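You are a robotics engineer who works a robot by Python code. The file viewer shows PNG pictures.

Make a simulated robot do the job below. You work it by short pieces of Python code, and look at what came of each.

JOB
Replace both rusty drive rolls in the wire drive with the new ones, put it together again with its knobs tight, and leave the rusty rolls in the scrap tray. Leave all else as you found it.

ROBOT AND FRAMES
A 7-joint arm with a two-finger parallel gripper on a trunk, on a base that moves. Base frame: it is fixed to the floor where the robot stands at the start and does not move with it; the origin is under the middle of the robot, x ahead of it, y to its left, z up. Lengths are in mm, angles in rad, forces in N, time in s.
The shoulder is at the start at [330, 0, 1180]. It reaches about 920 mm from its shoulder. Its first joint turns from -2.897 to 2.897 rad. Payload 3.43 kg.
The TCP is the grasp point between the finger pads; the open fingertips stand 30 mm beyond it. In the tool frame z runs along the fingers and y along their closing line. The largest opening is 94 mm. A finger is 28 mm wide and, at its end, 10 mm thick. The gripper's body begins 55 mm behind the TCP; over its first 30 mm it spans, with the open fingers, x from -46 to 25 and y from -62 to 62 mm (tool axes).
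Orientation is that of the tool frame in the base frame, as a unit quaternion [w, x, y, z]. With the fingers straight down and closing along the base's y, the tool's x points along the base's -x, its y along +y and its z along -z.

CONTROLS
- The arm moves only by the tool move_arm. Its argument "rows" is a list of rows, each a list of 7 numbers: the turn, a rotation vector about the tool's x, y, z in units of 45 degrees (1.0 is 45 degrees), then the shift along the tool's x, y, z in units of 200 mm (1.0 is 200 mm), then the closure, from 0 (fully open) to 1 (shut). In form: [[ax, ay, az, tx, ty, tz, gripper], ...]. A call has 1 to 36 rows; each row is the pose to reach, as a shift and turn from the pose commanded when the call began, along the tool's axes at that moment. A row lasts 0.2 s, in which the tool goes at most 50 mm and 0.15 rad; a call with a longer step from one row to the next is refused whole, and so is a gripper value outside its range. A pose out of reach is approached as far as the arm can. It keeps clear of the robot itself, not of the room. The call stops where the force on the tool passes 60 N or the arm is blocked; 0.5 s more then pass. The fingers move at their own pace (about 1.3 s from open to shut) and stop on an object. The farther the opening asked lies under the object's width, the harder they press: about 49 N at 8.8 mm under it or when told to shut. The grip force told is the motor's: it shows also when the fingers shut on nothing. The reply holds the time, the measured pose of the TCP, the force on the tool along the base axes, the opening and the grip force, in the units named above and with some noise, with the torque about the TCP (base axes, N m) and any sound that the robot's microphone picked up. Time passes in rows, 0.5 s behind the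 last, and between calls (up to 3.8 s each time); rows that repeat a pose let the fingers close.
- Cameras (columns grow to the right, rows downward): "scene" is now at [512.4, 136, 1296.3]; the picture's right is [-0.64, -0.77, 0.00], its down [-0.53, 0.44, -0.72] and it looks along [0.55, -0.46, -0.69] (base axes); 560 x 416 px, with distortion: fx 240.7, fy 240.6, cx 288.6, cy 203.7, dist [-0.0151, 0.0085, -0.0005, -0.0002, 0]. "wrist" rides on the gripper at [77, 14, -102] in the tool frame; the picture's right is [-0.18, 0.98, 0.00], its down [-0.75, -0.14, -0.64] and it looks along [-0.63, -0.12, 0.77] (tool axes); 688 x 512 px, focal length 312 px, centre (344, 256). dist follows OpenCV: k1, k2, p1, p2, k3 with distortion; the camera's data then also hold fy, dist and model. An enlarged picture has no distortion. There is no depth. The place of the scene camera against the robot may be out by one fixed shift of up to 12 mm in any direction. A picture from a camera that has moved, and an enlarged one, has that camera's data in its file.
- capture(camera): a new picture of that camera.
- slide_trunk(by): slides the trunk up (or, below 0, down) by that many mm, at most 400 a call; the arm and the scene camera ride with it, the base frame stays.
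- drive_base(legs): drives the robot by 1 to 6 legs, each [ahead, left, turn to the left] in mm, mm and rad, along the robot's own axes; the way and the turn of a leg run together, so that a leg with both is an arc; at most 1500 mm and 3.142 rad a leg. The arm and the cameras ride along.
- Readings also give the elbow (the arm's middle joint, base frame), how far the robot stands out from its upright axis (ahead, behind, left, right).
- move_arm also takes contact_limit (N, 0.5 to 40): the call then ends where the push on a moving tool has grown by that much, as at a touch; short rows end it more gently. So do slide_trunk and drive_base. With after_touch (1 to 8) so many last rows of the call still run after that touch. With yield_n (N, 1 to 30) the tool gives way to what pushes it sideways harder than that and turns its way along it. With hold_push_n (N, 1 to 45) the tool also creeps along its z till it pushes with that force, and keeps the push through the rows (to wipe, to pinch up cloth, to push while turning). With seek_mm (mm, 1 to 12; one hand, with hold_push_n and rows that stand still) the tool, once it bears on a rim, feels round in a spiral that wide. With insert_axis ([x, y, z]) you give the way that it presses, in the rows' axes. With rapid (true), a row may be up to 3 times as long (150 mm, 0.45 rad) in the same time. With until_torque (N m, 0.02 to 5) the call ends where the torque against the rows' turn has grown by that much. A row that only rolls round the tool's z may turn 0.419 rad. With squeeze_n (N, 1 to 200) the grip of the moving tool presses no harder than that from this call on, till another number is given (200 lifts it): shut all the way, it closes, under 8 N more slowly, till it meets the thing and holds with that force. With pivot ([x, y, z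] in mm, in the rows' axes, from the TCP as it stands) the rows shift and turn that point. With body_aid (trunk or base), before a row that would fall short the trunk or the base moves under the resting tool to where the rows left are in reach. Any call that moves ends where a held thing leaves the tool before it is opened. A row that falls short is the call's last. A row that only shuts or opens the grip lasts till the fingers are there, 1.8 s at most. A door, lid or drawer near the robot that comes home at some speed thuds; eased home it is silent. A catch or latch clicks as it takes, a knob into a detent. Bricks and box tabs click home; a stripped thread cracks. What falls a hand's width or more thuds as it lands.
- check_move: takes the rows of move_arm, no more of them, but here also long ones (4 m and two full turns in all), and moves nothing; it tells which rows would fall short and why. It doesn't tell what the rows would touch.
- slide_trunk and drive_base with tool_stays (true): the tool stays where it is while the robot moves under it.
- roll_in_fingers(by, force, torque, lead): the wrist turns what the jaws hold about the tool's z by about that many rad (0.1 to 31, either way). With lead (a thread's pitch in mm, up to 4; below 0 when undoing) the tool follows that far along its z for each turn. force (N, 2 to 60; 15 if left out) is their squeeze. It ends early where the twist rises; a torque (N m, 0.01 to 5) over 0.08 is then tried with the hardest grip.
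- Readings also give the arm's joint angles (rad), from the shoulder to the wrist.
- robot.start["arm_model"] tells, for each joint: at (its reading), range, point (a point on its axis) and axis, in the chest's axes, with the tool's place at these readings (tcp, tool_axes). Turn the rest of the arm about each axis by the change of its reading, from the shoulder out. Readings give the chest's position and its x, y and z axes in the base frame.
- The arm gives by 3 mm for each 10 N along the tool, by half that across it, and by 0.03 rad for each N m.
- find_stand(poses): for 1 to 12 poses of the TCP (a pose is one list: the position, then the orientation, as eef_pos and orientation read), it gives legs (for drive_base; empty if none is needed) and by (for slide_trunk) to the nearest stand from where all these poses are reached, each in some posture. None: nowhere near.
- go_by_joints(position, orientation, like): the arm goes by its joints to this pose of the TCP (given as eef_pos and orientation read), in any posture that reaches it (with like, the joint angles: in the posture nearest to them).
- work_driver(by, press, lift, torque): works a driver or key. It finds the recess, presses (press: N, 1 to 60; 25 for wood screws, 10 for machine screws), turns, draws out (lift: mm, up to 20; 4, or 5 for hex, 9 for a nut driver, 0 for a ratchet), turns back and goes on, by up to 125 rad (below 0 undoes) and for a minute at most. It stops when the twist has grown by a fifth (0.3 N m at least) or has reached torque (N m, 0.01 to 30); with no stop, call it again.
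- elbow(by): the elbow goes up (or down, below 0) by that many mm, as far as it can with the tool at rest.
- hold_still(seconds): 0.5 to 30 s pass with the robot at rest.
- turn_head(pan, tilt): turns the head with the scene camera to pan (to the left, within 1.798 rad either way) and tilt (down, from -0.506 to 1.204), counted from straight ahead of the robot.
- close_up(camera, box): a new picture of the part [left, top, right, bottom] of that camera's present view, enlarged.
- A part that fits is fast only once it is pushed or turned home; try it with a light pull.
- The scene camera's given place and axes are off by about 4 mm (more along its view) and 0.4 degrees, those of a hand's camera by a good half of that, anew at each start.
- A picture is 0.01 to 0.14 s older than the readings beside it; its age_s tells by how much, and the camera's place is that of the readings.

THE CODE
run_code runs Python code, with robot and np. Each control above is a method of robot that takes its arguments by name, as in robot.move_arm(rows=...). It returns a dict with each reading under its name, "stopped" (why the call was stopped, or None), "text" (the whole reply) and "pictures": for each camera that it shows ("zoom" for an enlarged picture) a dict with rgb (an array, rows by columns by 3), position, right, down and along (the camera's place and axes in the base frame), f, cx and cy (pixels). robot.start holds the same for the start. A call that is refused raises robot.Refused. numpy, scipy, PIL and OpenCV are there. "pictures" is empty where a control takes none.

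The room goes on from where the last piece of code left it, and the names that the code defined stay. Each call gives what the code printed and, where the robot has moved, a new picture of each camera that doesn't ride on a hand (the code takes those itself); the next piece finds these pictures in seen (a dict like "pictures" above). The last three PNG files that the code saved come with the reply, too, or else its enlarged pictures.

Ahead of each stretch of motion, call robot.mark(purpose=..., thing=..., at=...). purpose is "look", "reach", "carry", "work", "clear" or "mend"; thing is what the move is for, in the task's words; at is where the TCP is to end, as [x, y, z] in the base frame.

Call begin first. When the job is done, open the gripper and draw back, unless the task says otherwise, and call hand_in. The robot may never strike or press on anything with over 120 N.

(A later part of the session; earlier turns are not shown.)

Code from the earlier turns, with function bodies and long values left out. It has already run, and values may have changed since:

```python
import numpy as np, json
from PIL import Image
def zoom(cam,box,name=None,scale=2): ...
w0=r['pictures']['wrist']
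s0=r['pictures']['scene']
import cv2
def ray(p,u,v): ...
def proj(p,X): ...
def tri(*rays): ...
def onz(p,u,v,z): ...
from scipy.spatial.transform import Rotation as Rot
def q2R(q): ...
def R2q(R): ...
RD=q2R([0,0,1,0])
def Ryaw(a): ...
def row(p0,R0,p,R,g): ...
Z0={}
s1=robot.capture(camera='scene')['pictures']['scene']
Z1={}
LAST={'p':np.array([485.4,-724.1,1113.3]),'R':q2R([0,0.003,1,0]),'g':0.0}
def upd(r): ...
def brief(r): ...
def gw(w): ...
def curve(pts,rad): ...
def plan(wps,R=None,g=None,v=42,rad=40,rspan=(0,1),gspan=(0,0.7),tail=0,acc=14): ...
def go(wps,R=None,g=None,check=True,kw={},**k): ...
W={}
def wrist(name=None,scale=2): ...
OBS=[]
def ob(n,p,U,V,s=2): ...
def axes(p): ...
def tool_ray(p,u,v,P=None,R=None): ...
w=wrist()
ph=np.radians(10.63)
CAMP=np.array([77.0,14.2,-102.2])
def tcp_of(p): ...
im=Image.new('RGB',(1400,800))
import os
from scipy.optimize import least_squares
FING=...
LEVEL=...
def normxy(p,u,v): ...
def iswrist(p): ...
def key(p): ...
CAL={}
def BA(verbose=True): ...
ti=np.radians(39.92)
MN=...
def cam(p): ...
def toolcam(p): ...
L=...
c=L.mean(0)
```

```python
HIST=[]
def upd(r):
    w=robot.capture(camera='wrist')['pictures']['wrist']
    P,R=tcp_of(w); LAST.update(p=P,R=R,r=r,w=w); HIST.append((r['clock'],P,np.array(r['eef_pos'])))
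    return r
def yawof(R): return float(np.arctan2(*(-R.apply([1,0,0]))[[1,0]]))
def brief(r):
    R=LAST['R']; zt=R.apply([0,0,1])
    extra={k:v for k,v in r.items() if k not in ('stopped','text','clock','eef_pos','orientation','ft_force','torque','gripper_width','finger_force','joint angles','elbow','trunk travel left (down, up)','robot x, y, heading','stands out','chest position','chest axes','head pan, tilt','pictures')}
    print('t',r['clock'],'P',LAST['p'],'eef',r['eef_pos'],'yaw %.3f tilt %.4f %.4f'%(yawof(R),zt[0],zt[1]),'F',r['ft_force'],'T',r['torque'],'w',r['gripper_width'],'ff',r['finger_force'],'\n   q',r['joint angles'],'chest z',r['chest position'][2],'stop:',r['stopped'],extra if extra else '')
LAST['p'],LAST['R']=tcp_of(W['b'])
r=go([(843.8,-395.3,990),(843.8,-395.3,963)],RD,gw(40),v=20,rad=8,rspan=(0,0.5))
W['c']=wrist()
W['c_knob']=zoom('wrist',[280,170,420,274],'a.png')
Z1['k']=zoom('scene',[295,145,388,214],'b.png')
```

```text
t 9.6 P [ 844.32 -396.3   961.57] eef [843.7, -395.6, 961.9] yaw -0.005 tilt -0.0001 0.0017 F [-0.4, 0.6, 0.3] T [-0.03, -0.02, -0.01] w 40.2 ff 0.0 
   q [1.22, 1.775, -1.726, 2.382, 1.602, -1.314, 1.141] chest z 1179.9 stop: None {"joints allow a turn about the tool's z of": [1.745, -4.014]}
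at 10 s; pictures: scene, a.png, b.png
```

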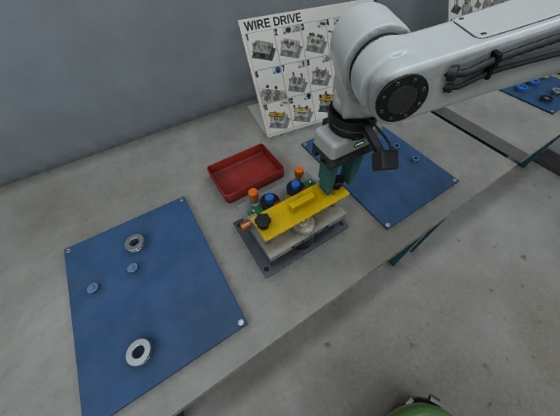

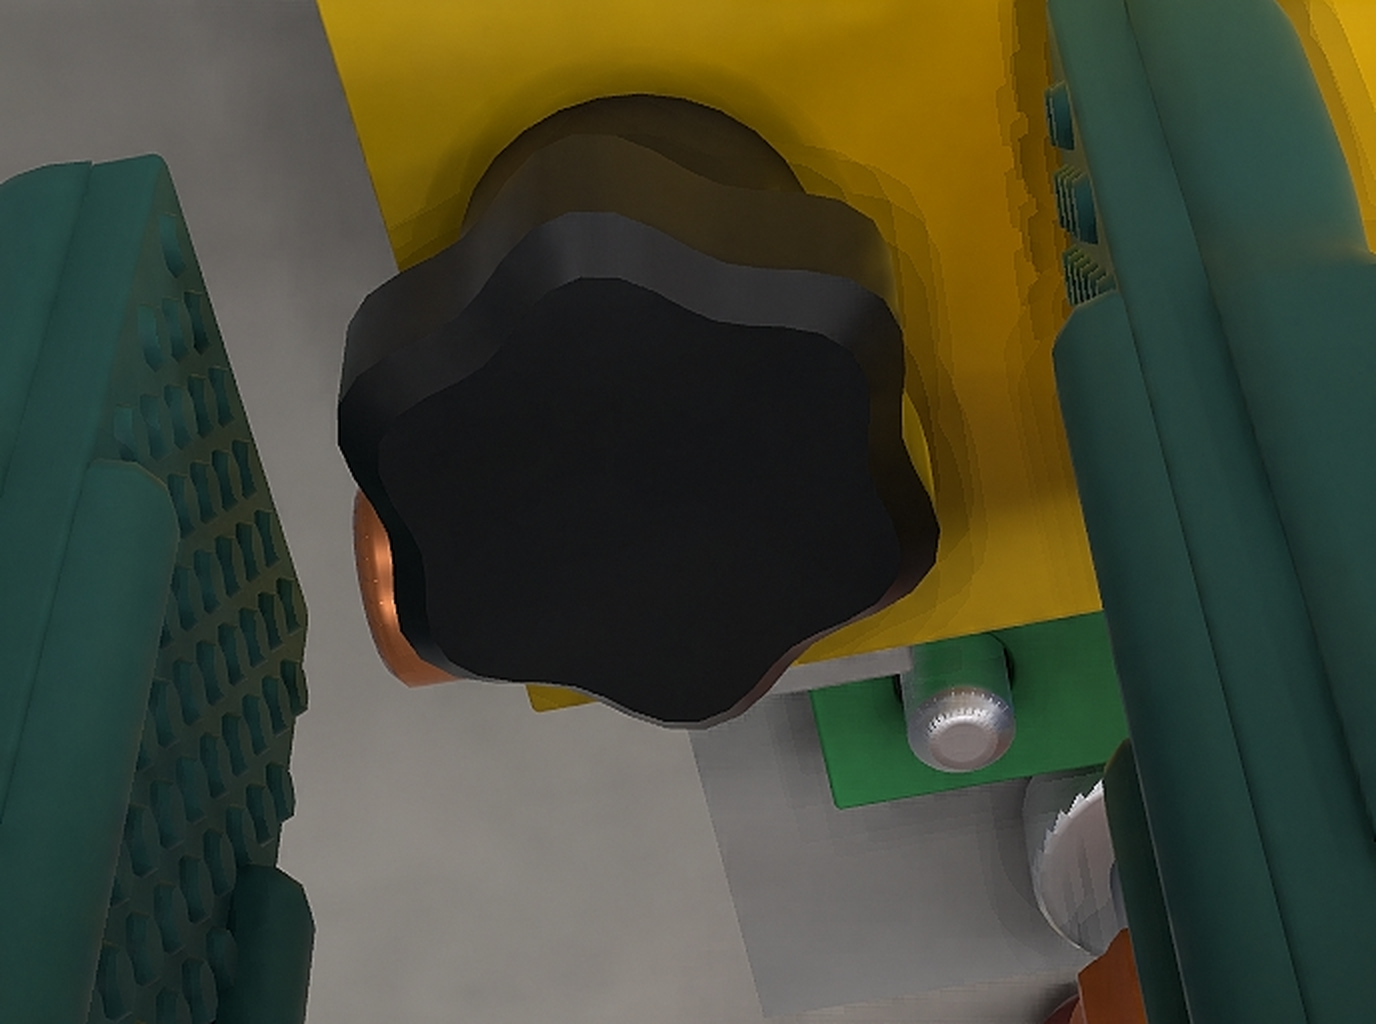

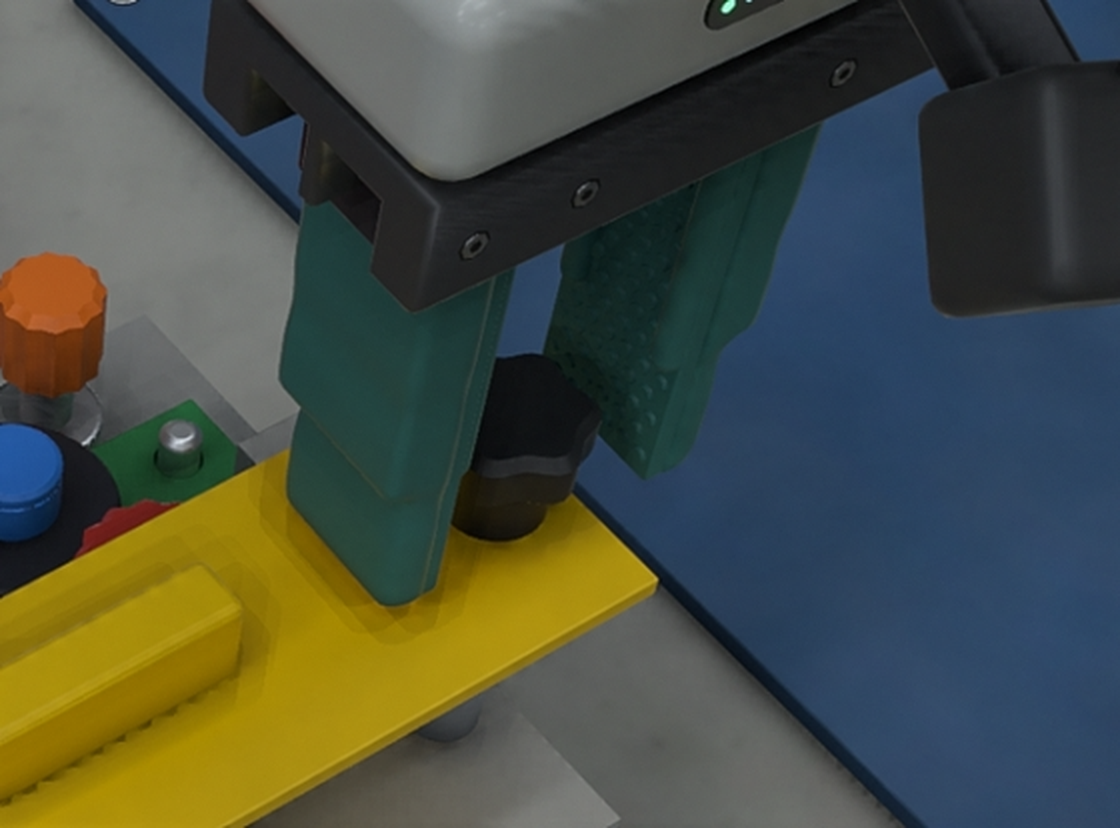

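```python
lob=[(598,278),(855,360),(895,572),(690,722),(432,650),(382,440)]
for zt in (13,14,15,16):
    L=np.array([onz(toolcam(W['c_knob']),u/2,v/2,zt) for u,v in lob]); c=L.mean(0); print(c,np.linalg.norm(L-c,axis=1).mean())
ob('knobR',W['c_knob'],*(proj(toolcam(W['c_knob']),c)*2)); ob('pinR',W['c_knob'],960,738); ob('guard BR',W['c_knob'],537,712)
FING+= [(W['c_knob'],162/2,152/2,1,-1,40.2),(W['c_knob'],309/2,622/2,-1,-1,40.2)]
BA(False); print(CAL['X']['knobR'],CAL['V'][key(W['c'])],tcp_of(W['c'])[0])
```

```text
[ 0.59 -0.34 13.  ] 12.08205744540541
[-0.06 -0.45 14.  ] 12.187118889094267
[-0.71 -0.57 15.  ] 12.292180332783124
[-1.37 -0.69 16.  ] 12.39724177647198
cost 73.3581548894608 n 297 wc [-0.69  0.93  0.8   1.54 -0.76  2.74] +- [0.25 0.35 0.73 2.12 1.62 1.19] 
sc [ 0.78  0.8  -3.6  -4.29 -0.34 -6.83] sh [ 0.15 -1.84  3.51] fg [13.7   0.71]
[('orL', [0.4, 3.9])] [-0.36  0.02 -0.64  3.06  0.02 -0.01  0.62 -0.32  0.09  0.83  0.16  0.48
 -0.25 -0.29  0.45 -0.21  0.22 -2.96]
[ 843.91 -396.1   947.9 ] [-0.1   0.51 -0.04  0.05 -0.18 -0.07] [ 844.32 -396.3   961.57]
at 10 s; pictures: none, as the robot has not moved
```

```python
robot.mark(purpose='work',thing='right black knob (unscrew)',at=[844,-396,968])
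r=upd(robot.roll_in_fingers(by=-6.28,force=20,torque=1.5,lead=-1.25)); print(r['text']); brief(r)
W['d_knob']=zoom('wrist',[280,170,420,274],'a.png')
Z1['k2']=zoom('scene',[295,145,388,214],'b.png')
```

```text
clock: 32.7
eef_pos: [842.4, -396.1, 963.4]
orientation: [-0.002, 1.0, -0.007, 0.002]
ft_force: [-0.2, -0.7, 0.0]
mean force: [-0.21, 0.04, 0.18]
torque: [0.01, 0.0, -0.02]
gripper_width: 40.2
finger_force: 0.1
joint angles: [1.248, 1.55, -1.599, 2.389, 1.536, -1.564, -1.99]
elbow: [610.5, -652.6, 1172.9]
trunk travel left (down, up): [-375.0, 235.0]
robot x, y, heading: [128.4, -309.9, -0.006]
stands out: [818.0, 450.0, 347.0, 407.0]
chest position: [459.7, -311.6, 1179.9]
chest axes: [[1.0, -0.0045, -0.0002], [0.0045, 1.0, 0.0], [0.0002, -0.0001, 1.0]]
head pan, tilt: [-0.552, 0.948]
fingers rolled: -6.283
strokes: 3
t 32.7 P [ 842.66 -396.99  963.13] eef [842.4, -396.1, 963.4] yaw 3.127 tilt 0.0015 0.0029 F [-0.2, -0.7, 0.0] T [0.01, 0.0, -0.02] w 40.2 ff 0.1 
   q [1.248, 1.55, -1.599, 2.389, 1.536, -1.564, -1.99] chest z 1179.9 stop: None {'mean force': [-0.21, 0.04, 0.18], 'fingers rolled': -6.283, 'strokes': 3}
at 33 s; pictures: scene, a.png, b.png
```

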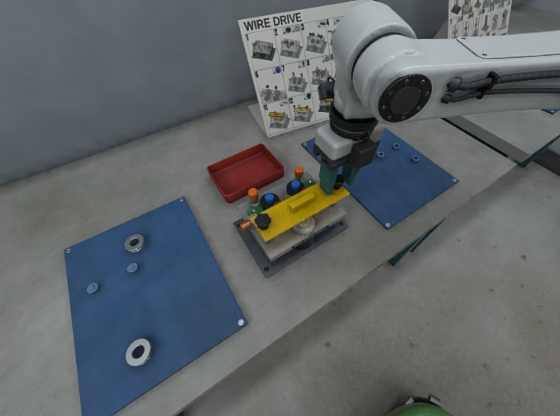

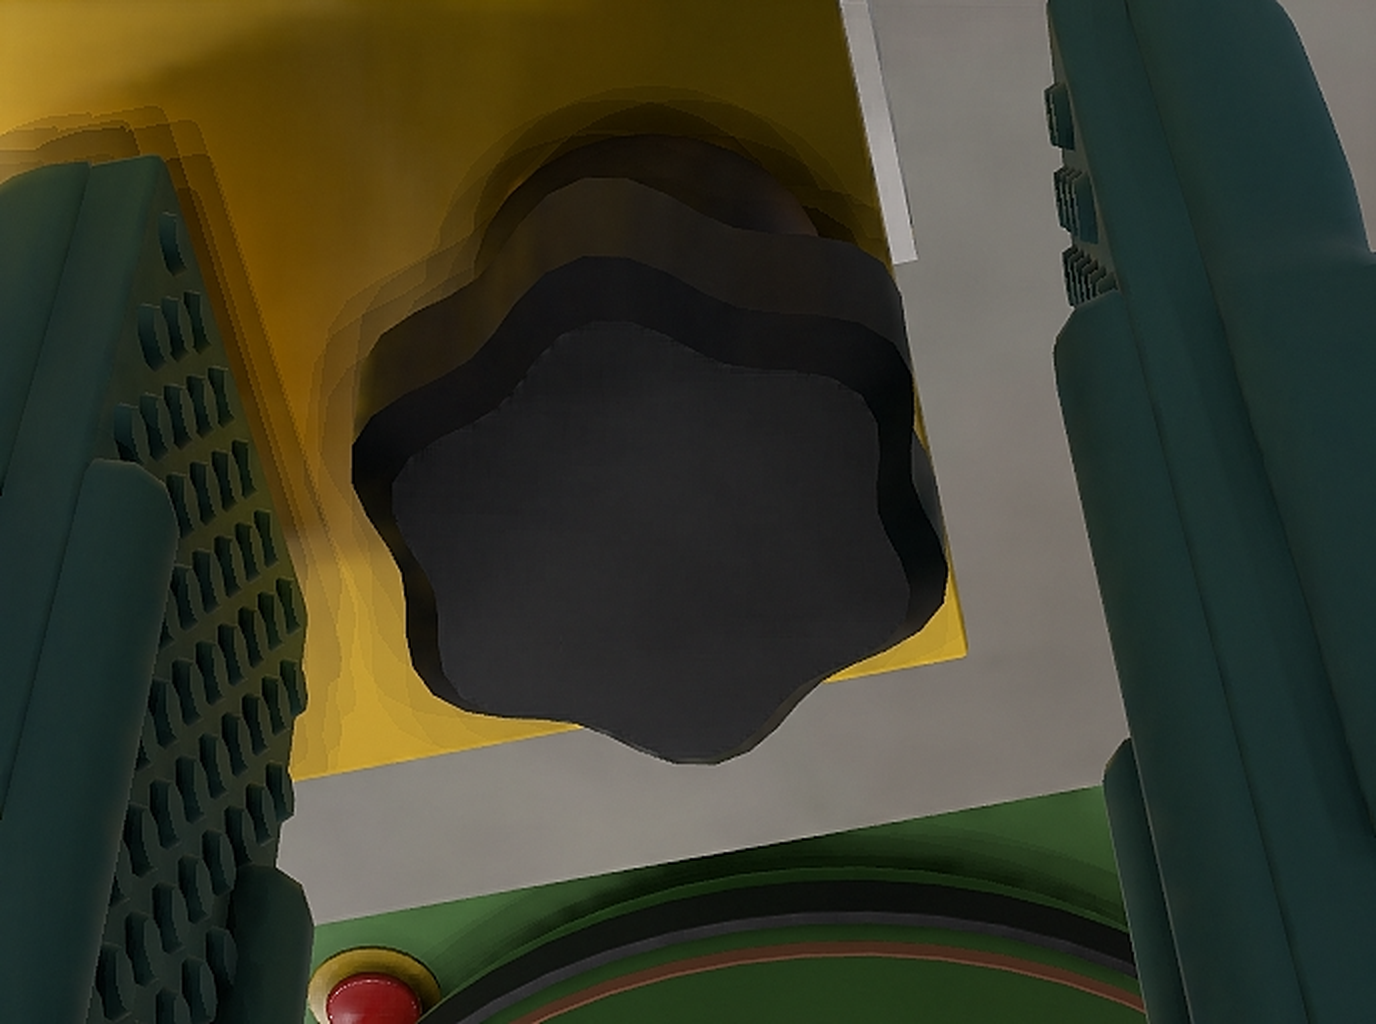

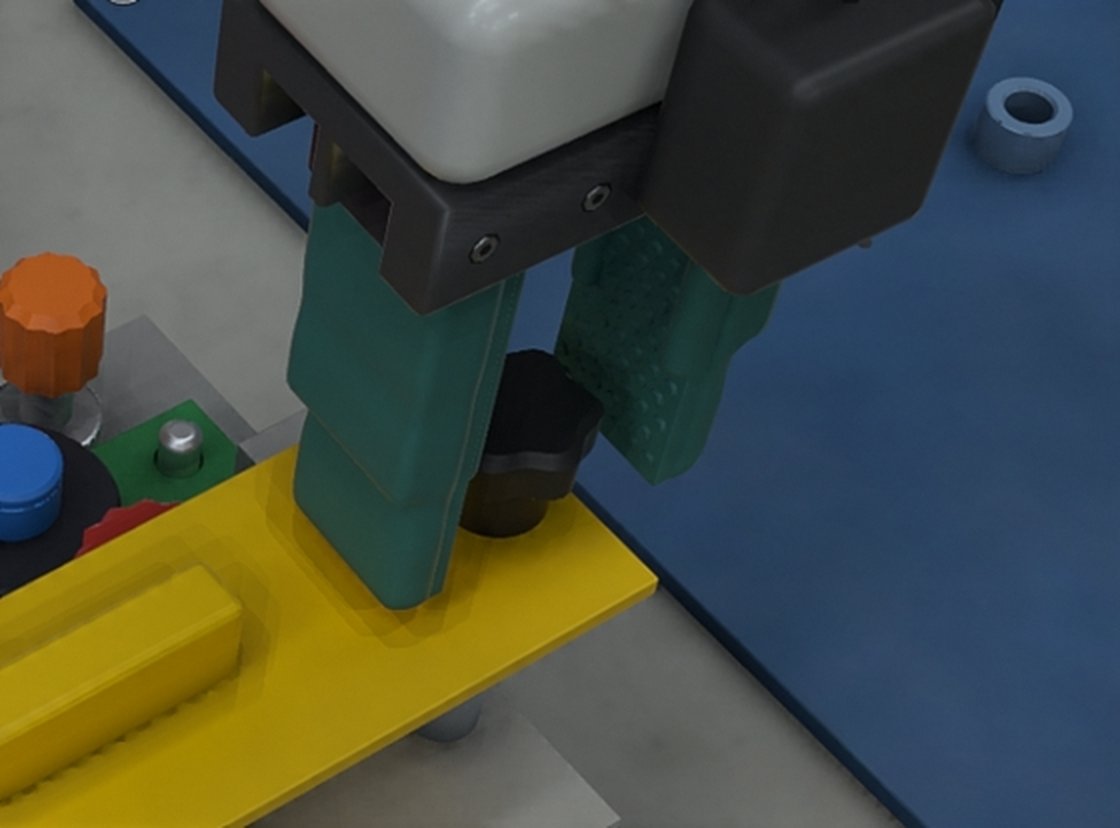

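```python
a=Z1['k']['rgb'].astype(np.float32); b=Z1['k2']['rgb'].astype(np.float32)
def shift(a,b,box,m=8):
    x0,y0,x1,y1=box; k=4
    A=cv2.resize(a[y0:y1,x0:x1],None,fx=k,fy=k,interpolation=cv2.INTER_CUBIC); B=cv2.resize(b[y0-m:y1+m,x0-m:x1+m],None,fx=k,fy=k,interpolation=cv2.INTER_CUBIC)
    s=cv2.matchTemplate(B,A,cv2.TM_CCOEFF_NORMED); j=np.unravel_index(s.argmax(),s.shape); return (j[1]/k-m,j[0]/k-m,s.max())
print(shift(a,b,(240,240,290,280)),shift(a,b,(300,270,340,310)),shift(a,b,(70,200,110,245)))
print(proj(cam(Z1['k']),(844,-396,926))-proj(cam(Z1['k']),(844,-396,925)))
lob=[(610,322),(862,400),(905,610),(700,762),(445,690),(395,482)]
for zt in (13,14,15,16):
    L=np.array([onz(toolcam(W['d_knob']),u/2,v/2,zt) for u,v in lob]); c=L.mean(0); print(c,np.linalg.norm(L-c,axis=1).mean())
W['d']=wrist('a.png')
```

```text
(np.float64(-0.5), np.float64(-1.5), np.float32(0.9908458)) (np.float64(0.0), np.float64(0.0), np.float32(0.9981615)) (np.float64(0.0), np.float64(0.0), np.float32(0.99848396))
[ 0.5  -1.96]
[-1.54 -0.23 13.  ] 12.182650032847471
[-2.21 -0.35 14.  ] 12.28842362082318
[-2.88 -0.47 15.  ] 12.394197208798884
[-3.55 -0.59 16.  ] 12.49997079677459
at 33 s; pictures: a.png
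```

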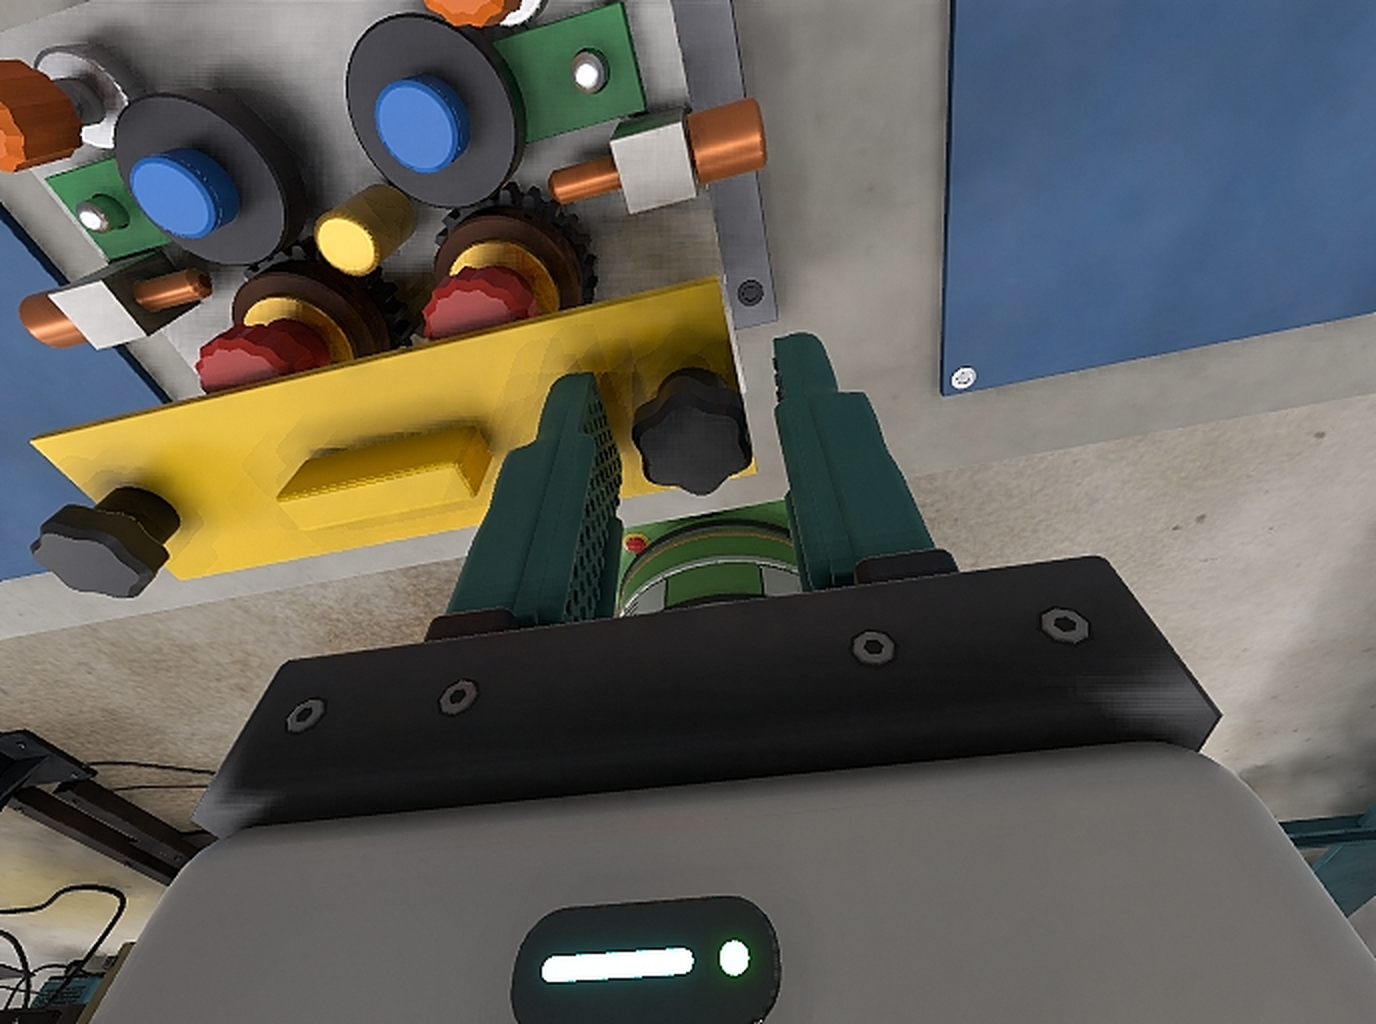

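```python
W['d1']=zoom('wrist',[0,0,260,194],'a.png')
W['d2']=zoom('wrist',[160,0,420,194],'b.png')
W['d3']=zoom('wrist',[0,160,260,354],'c.png')
```

```text
at 33 s; pictures: a.png, b.png, c.png
```

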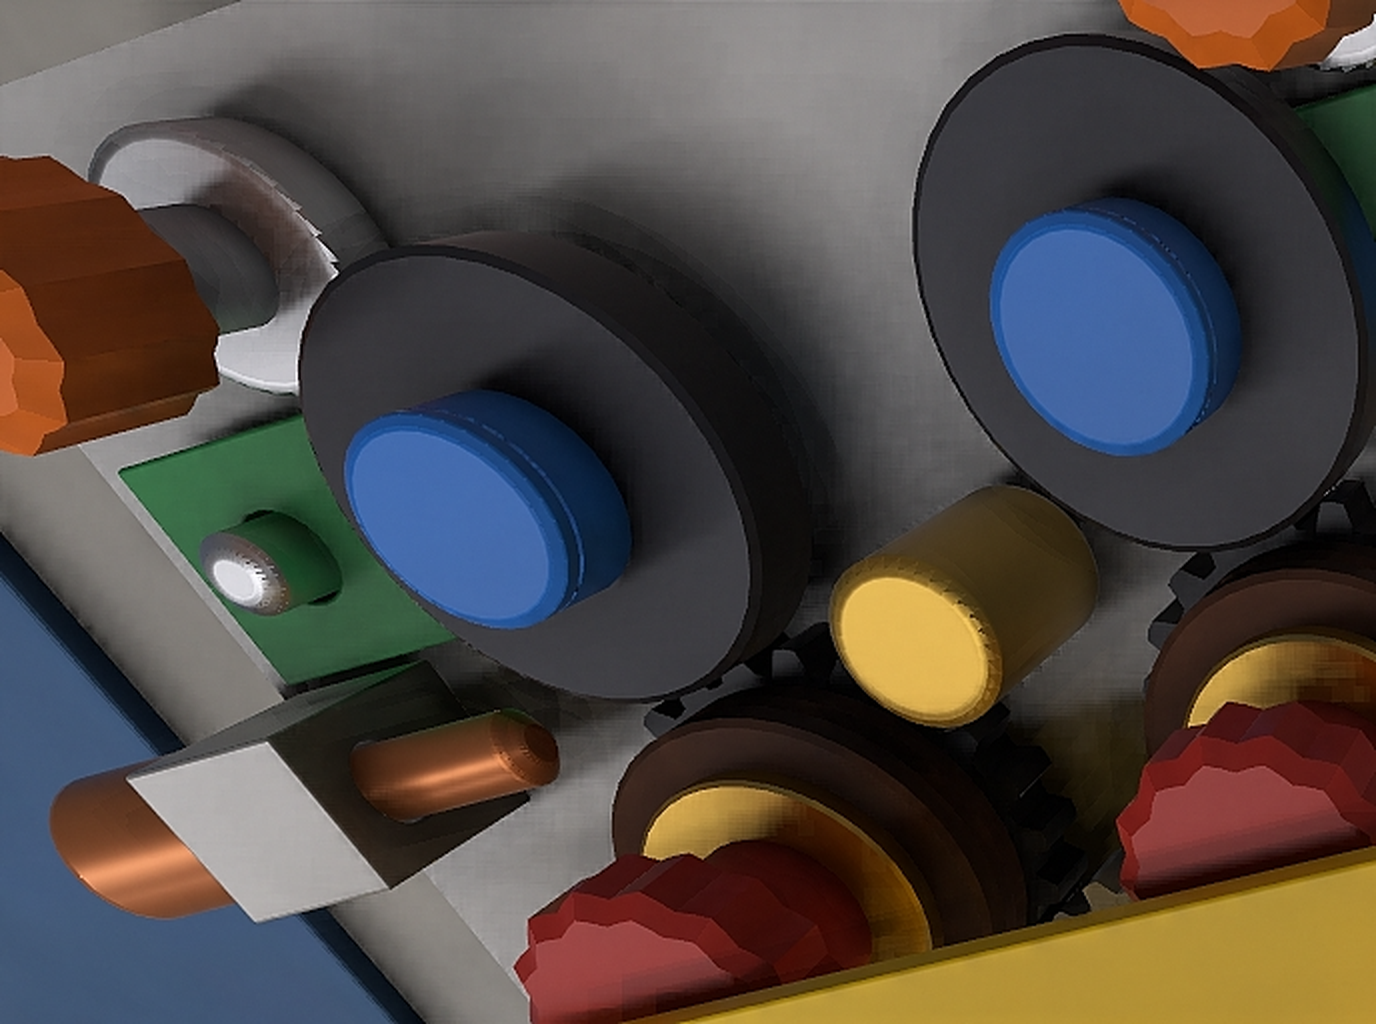

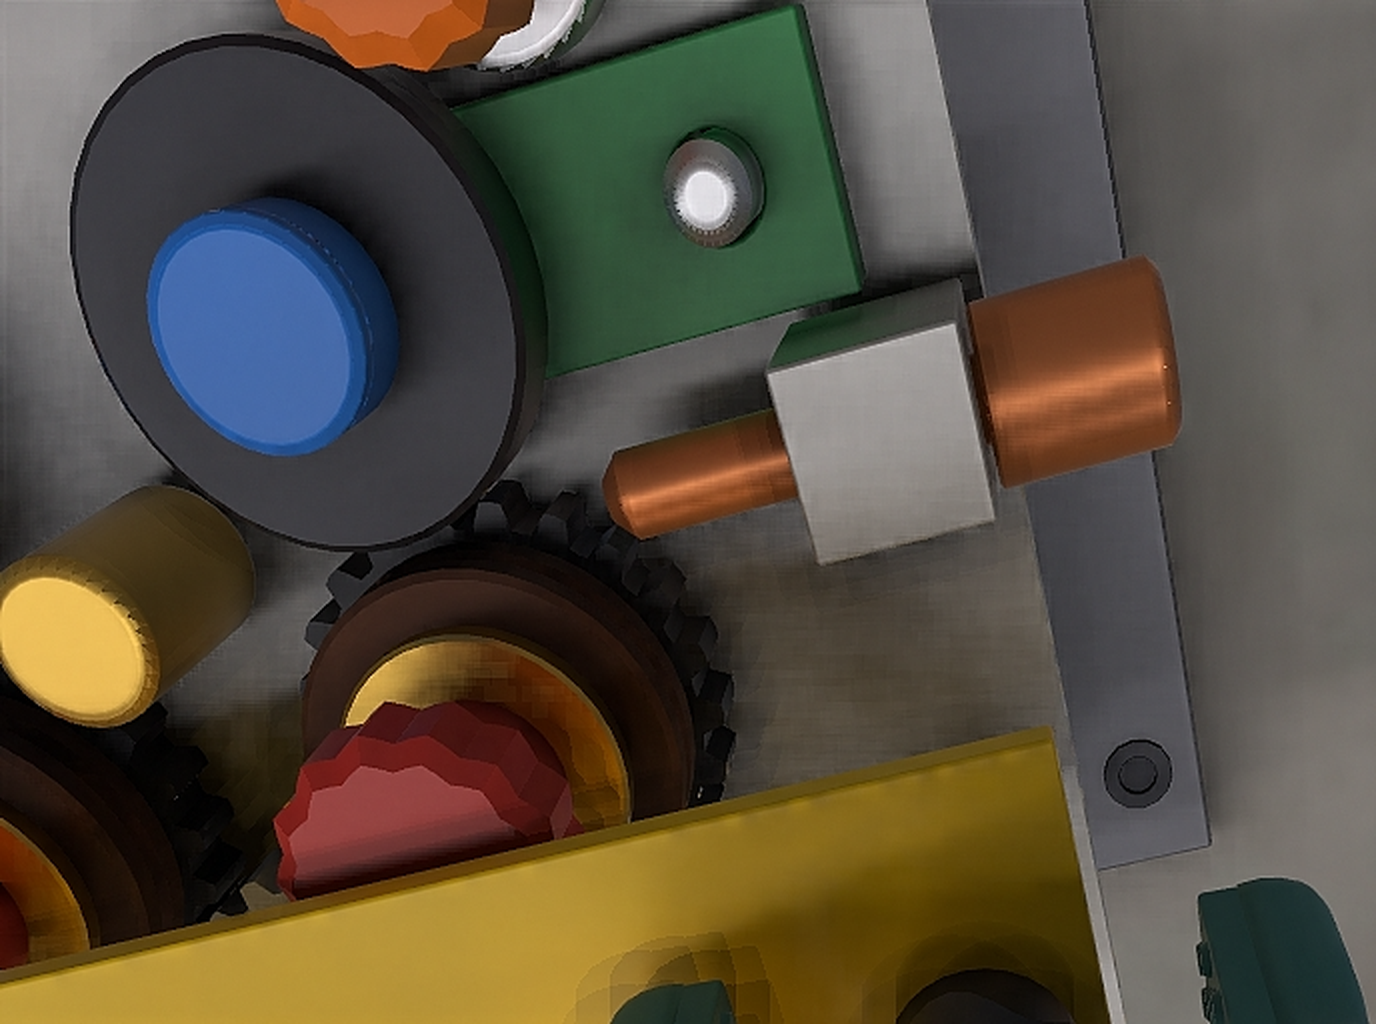

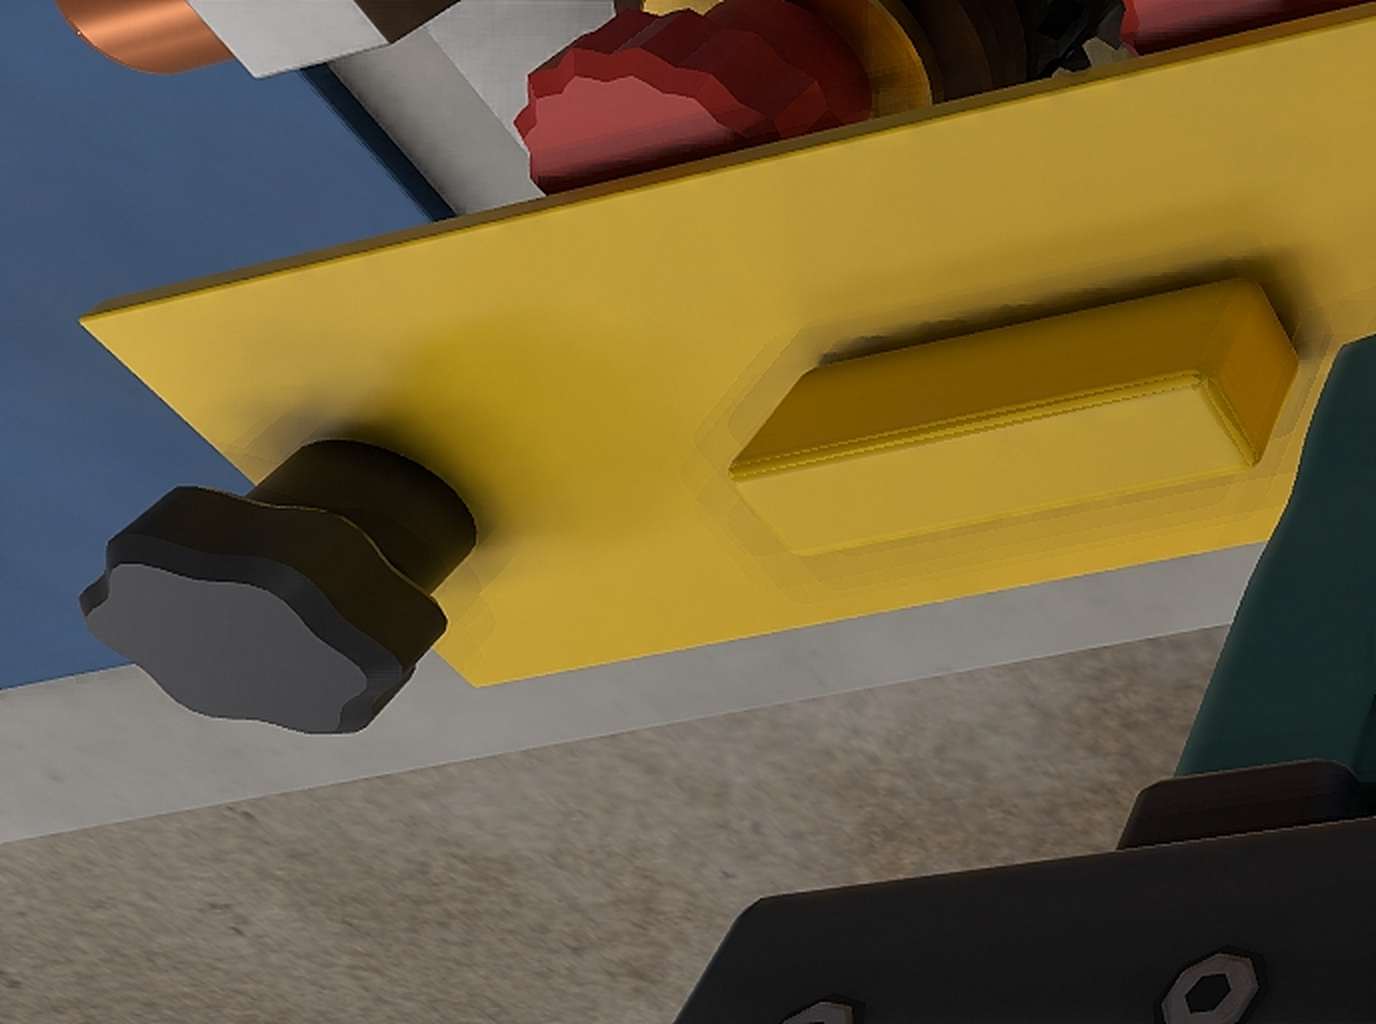

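```python
ob('pinL',W['d1'],235,580); ob('blueL',W['d1'],452,523); ob('blueR',W['d1'],1091,335); ob('pinR',W['d2'],701,196); ob('bolt FR',W['d2'],1138,774); ob('base FR',W['d2'],1209,845)
ob('guard BR',W['d2'],1053,741); ob('guard BL',W['d3'],79,321); ob('guard FL',W['d3'],478,687); ob('guard FR',W['d_knob'],968,656); ob('knobL',W['d3'],226,649); ob('riv2 FL',W['d'],963,377)
ob('brass',W['d1'],913,647); ob('brass',W['b_drive'],647,620)
FING[:]=[f for f in FING if not (f[3]==-1)]+[(W['b_L'],861/2,752/2,-1,-1,50.5),(w0,262.2,240.0,-1,-1,94),(w0,446.3,211.5,-1,1,94),(W['c_knob'],309/2,616/2,-1,-1,40.2)]
BA()
for nm,lob in (('c_knob',[(598,278),(855,360),(895,572),(690,722),(432,650),(382,440)]),('d_knob',[(610,322),(862,400),(905,610),(700,762),(445,690),(395,482)])):
  for zt in (12,13,14,15):
    L=np.array([onz(toolcam(W[nm]),u/2,v/2,zt) for u,v in lob]); c=L.mean(0); print(nm,c,np.linalg.norm(L-c,axis=1).mean())
```

```text
cost 108.532572572525 n 331 wc [-1.21  0.7   0.47 -0.86  2.24  4.53] +- [0.17 0.2  0.57 1.13 1.15 1.09] 
sc [ 1.54 -0.75 -2.13 -4.85 -4.09 -5.52] sh [-2.01 -2.92  5.16] fg [13.65  0.76]
[ 512.4  136.  1296.3] [-0.03 -0.18 -0.16  0.01 -0.04 -0.  ]
[ 640.7 -159.6 1280.5] [0.01 0.15 0.21 0.06 0.14 0.18]
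[ 743.2 -431.5 1152.4] [-0.66  0.04  0.07  0.5   0.66 -0.37]
[ 762.5 -381.9 1105.3] [ 0.43 -1.14  0.14 -0.48 -0.4  -0.08]
[ 767.4 -381.9 1063.8] [-0.05  0.2   0.4   0.34 -0.15  0.33]
[ 919.3 -412.6 1065.4] [ 0.23  0.64 -0.81  0.27 -0.12 -0.49]
base FR [ 803.96 -426.77  804.48] [0.37 0.37 0.93]
blueL [ 906.39 -282.15  902.15] [0.44 0.53 0.67]
blueR [ 908.31 -345.96  902.27] [0.42 0.41 0.68]
bolt FR [ 818.22 -417.06  805.44] [0.36 0.36 0.92]
brass [ 887.49 -314.82  898.12] [0.4  0.47 0.73]
guard BL [ 864.75 -223.49  927.48] [0.43 0.65 0.62]
guard BR [ 869.87 -407.37  927.59] [0.36 0.33 0.61]
guard FL [ 811.53 -225.57  927.54] [0.43 0.63 0.62]
guard FR [ 816.41 -408.76  927.69] [0.33 0.32 0.61]
knobL [ 838.67 -235.69  950.08] [0.42 0.64 0.6 ]
knobR [ 842.93 -396.26  950.05] [0.37 0.33 0.63]
orL [ 928.32 -257.71  910.76] [0.54 0.59 0.7 ]
orR [ 932.21 -370.55  910.67] [0.57 0.4  0.71]
peg1 [953.23  91.79 815.66] [1.13 1.44 1.17]
peg2 [955.56  16.97 815.65] [1.06 1.26 1.17]
pinL [ 905.   -244.27  886.23] [0.47 0.61 0.69]
pinR [ 909.   -384.25  886.42] [0.42 0.36 0.7 ]
plate BL [ 944.16 -221.23  868.72] [0.7  0.73 0.76]
plate FL [ 803.43 -225.22  868.74] [0.44 0.64 0.75]
plate FR [ 808.22 -409.07  868.72] [0.36 0.37 0.76]
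riv1 BR [1081.14 -120.8   805.46] [1.16 1.15 1.06]
riv2 BL [1092.4  -499.15  805.43] [1.16 0.71 1.06]
riv2 BR [1098.86 -751.37  805.43] [1.35 1.55 1.07]
riv2 FL [ 759.55 -507.6   805.4 ] [0.45 0.55 1.06]
riv2 FR [ 766.23 -759.67  805.42] [0.68 1.43 1.07]
roll1 [794.62  36.61 817.24] [0.91 1.27 1.12]
roll2 [1011.01    0.71  817.24] [1.16 1.25 1.12]
s1 [ 934.4  -648.85  817.56] [0.98 1.37 1.49]
s2 [ 936.06 -713.8   817.86] [1.16 1.89 1.73]
s3 [ 871.34 -720.78  817.62] [0.87 1.85 1.66]
t1 [ 986.8  -537.6   843.17] [1.31 1.41 1.51]
t2 [ 988.83 -598.07  843.16] [1.31 1.53 1.5 ]
[('guard BL', [-3.6, -0.9]), ('orL', [0.3, 4.4])] [-0.03  0.14  0.28 -0.36  0.79 -0.2  -0.07  0.32  0.73 -0.12 -0.8   3.78
  0.07  0.37 -0.59 -1.21  0.01 -1.27]
c_knob [ 1.29 -0.28 12.  ] 12.037957236492865
c_knob [ 0.63 -0.4  13.  ] 12.143281397941275
c_knob [-0.02 -0.51 14.  ] 12.248605559389679
c_knob [-0.68 -0.63 15.  ] 12.353929720838082
d_knob [-0.95 -0.21 12.  ] 12.119259625924316
d_knob [-1.63 -0.32 13.  ] 12.225295129490192
d_knob [-2.3  -0.44 14.  ] 12.33133063305607
d_knob [-2.98 -0.55 15.  ] 12.437366136621941
at 33 s; pictures: none, as the robot has not moved
```

```python
r=upd(robot.roll_in_fingers(by=-31,force=20,lead=-1.0)); print(r['text']); brief(r)
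W['e_knob']=zoom('wrist',[280,170,420,274],'a.png')
Z1['k3']=zoom('scene',[295,145,388,214],'b.png')
```

```text
clock: 103.0
eef_pos: [842.6, -395.7, 965.8]
orientation: [0.002, 0.968, 0.251, -0.006]
ft_force: [-0.2, -0.5, 0.1]
mean force: [-0.17, 0.0, 0.11]
torque: [0.0, 0.03, -0.01]
gripper_width: 39.4
finger_force: 0.0
joint angles: [1.218, 1.274, -1.431, 2.382, 1.468, -1.89, -2.525]
elbow: [615.5, -636.1, 1074.6]
trunk travel left (down, up): [-374.0, 236.0]
robot x, y, heading: [128.4, -309.9, -0.006]
stands out: [815.0, 450.0, 347.0, 400.0]
chest position: [460.4, -311.9, 1177.7]
chest axes: [[1.0, -0.0045, -0.0002], [0.0045, 1.0, 0.0], [0.0002, 0.0, 1.0]]
head pan, tilt: [-0.552, 0.948]
fingers rolled: -16.232
strokes: 6
t 103.0 P [ 843.03 -396.45  965.8 ] eef [842.6, -395.7, 965.8] yaw -2.632 tilt -0.0110 -0.0070 F [-0.2, -0.5, 0.1] T [0.0, 0.03, -0.01] w 39.4 ff 0.0 
   q [1.218, 1.274, -1.431, 2.382, 1.468, -1.89, -2.525] chest z 1177.7 stop: None {'mean force': [-0.17, 0.0, 0.11], 'fingers rolled': -16.232, 'strokes': 6}
at 103 s; pictures: scene, a.png, b.png
```

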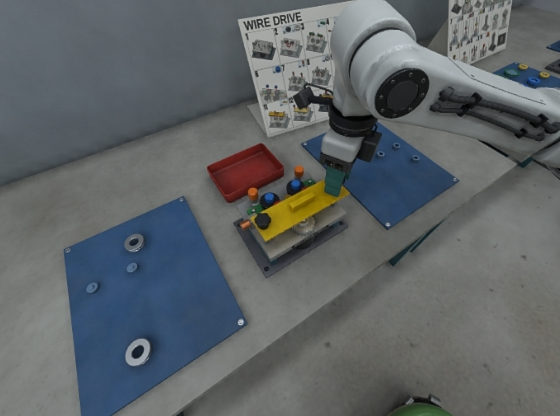

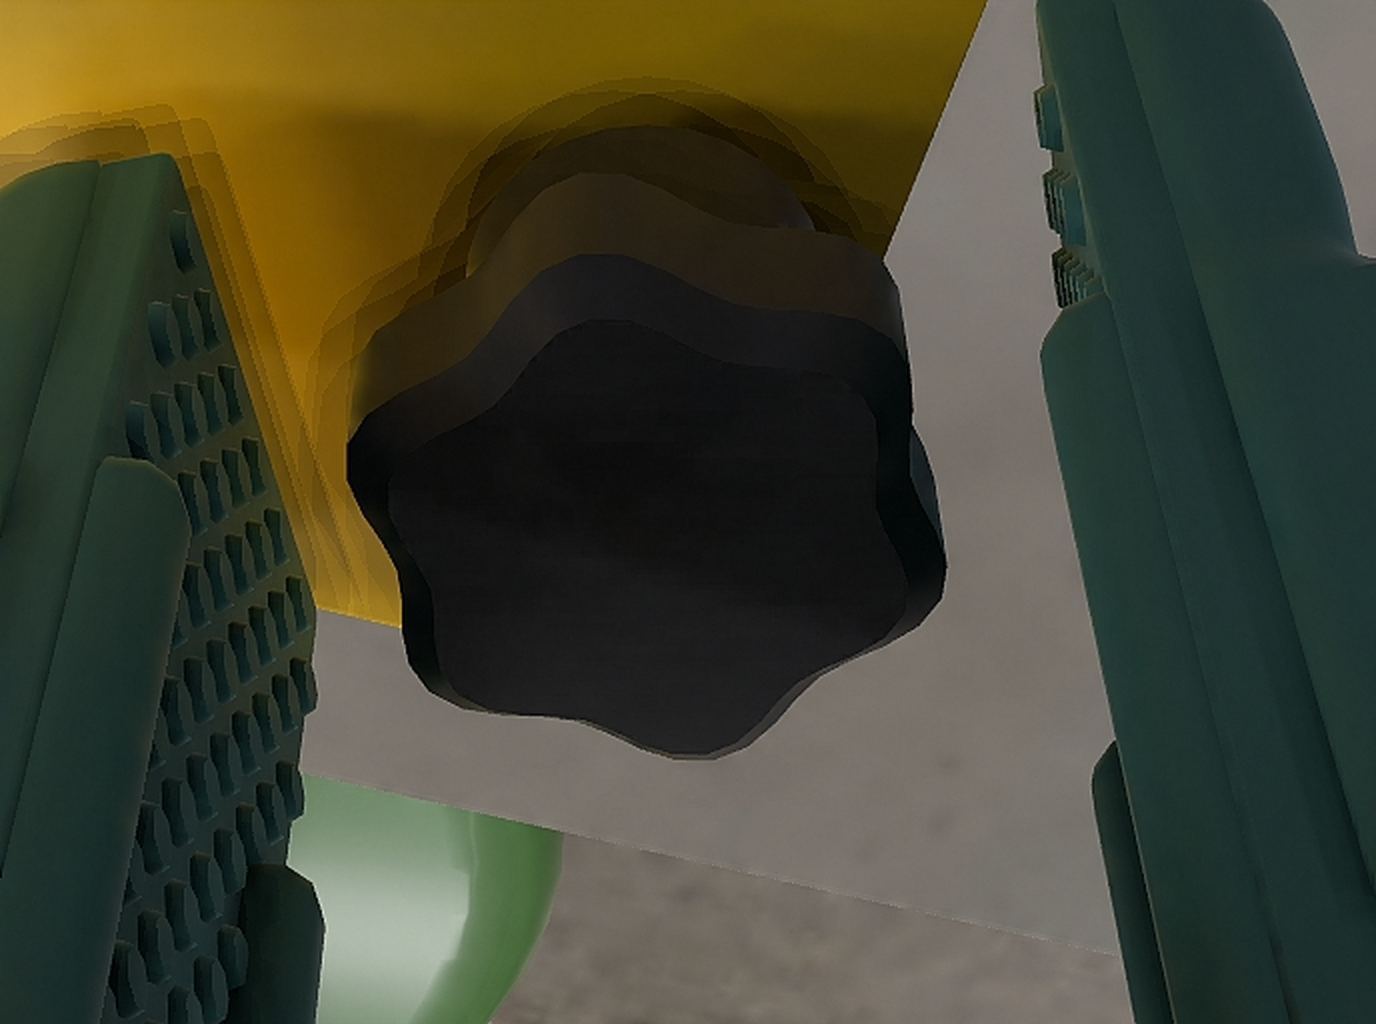

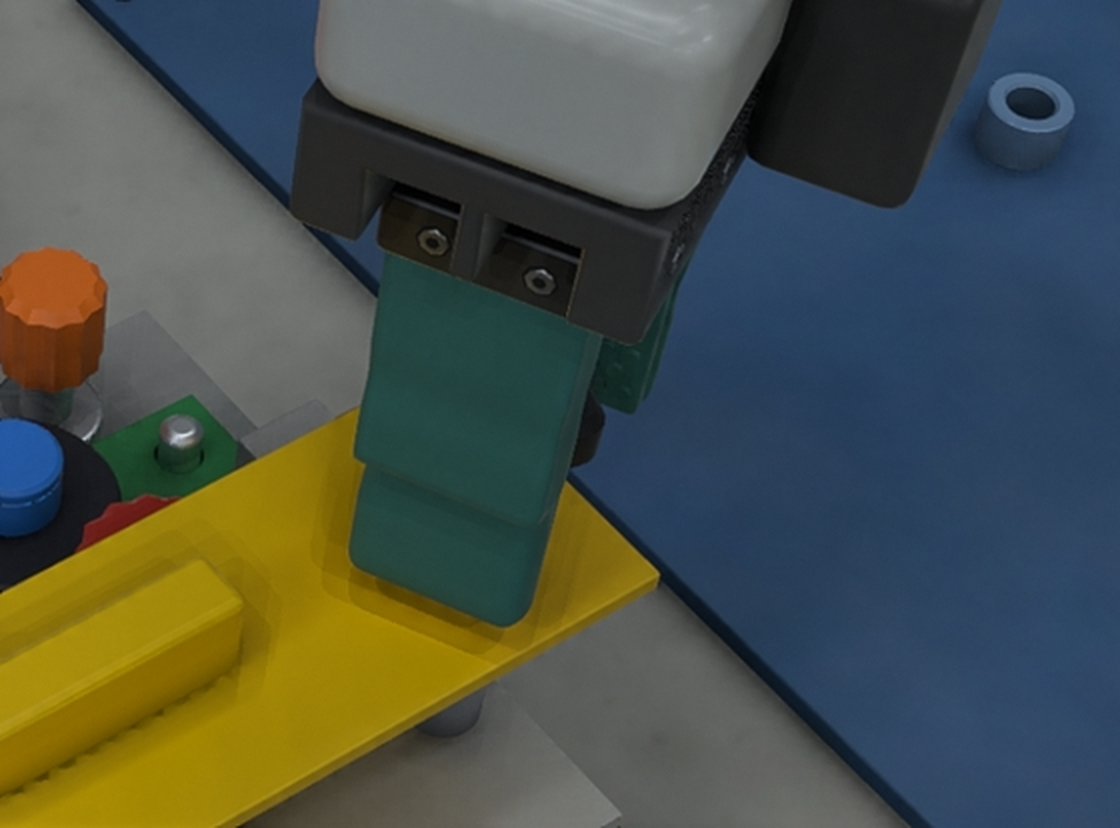

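```python
import time
t0=time.time()
r=upd(robot.elbow(by=160)); brief(r)
LAST['g']=gw(39.4)
y=yawof(LAST['R'])
r=go([LAST['p']+[0,0,0.01]],Ryaw(y))
r=upd(robot.roll_in_fingers(by=-31,force=20,lead=-1.0)); print(r['text']); brief(r)
W['e_knob']=zoom('wrist',[280,170,420,274],'a.png')
Z1['k3']=zoom('scene',[295,145,388,214],'b.png')
print(time.time()-t0)
```

```text
t 104.5 P [ 843.01 -396.66  965.72] eef [842.6, -395.8, 965.7] yaw -2.633 tilt -0.0111 -0.0074 F [0.0, 0.8, 0.0] T [-0.03, 0.0, -0.02] w 39.4 ff 0.1 
   q [1.229, 1.717, -1.677, 2.384, 1.6, -1.401, -2.51] chest z 1177.8 stop: None 
t 105.1 P [ 842.27 -397.61  965.59] eef [842.4, -396.0, 966.0] yaw -2.632 tilt 0.0040 0.0005 F [0.5, 0.3, 0.4] T [0.06, 0.01, -0.02] w 39.4 ff 0.0 
   q [1.239, 1.71, -1.676, 2.393, 1.587, -1.395, -2.51] chest z 1177.9 stop: None {"joints allow a turn about the tool's z of": [5.411, -0.349]}
clock: 121.8
eef_pos: [842.9, -395.6, 970.7]
orientation: [-0.002, 0.968, 0.251, 0.001]
ft_force: [0.0, 0.4, 0.4]
torque: [-0.02, -0.01, 0.0]
gripper_width: 25.0
finger_force: 17.8
joint angles: [1.244, 1.585, -1.59, 2.388, 1.567, -1.546, -2.508]
elbow: [611.6, -650.1, 1182.1]
trunk travel left (down, up): [-374.0, 236.0]
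robot x, y, heading: [128.4, -309.9, -0.006]
stands out: [814.0, 450.0, 347.0, 407.0]
chest position: [460.4, -311.9, 1177.9]
chest axes: [[1.0, -0.0045, -0.0002], [0.0045, 1.0, 0.0], [0.0002, -0.0001, 1.0]]
head pan, tilt: [-0.552, 0.948]
fingers rolled: -3.142
strokes: 2
stopped: it has come off its thread and is still held
t 121.8 P [ 843.87 -396.37  968.86] eef [842.9, -395.6, 970.7] yaw -2.635 tilt -0.0002 0.0020 F [0.0, 0.4, 0.4] T [-0.02, -0.01, 0.0] w 25.0 ff 17.8 
   q [1.244, 1.585, -1.59, 2.388, 1.567, -1.546, -2.508] chest z 1177.9 stop: it has come off its thread and is still held {'fingers rolled': -3.142, 'strokes': 2}
17.633800983428955
at 122 s; pictures: scene, a.png, b.png
```

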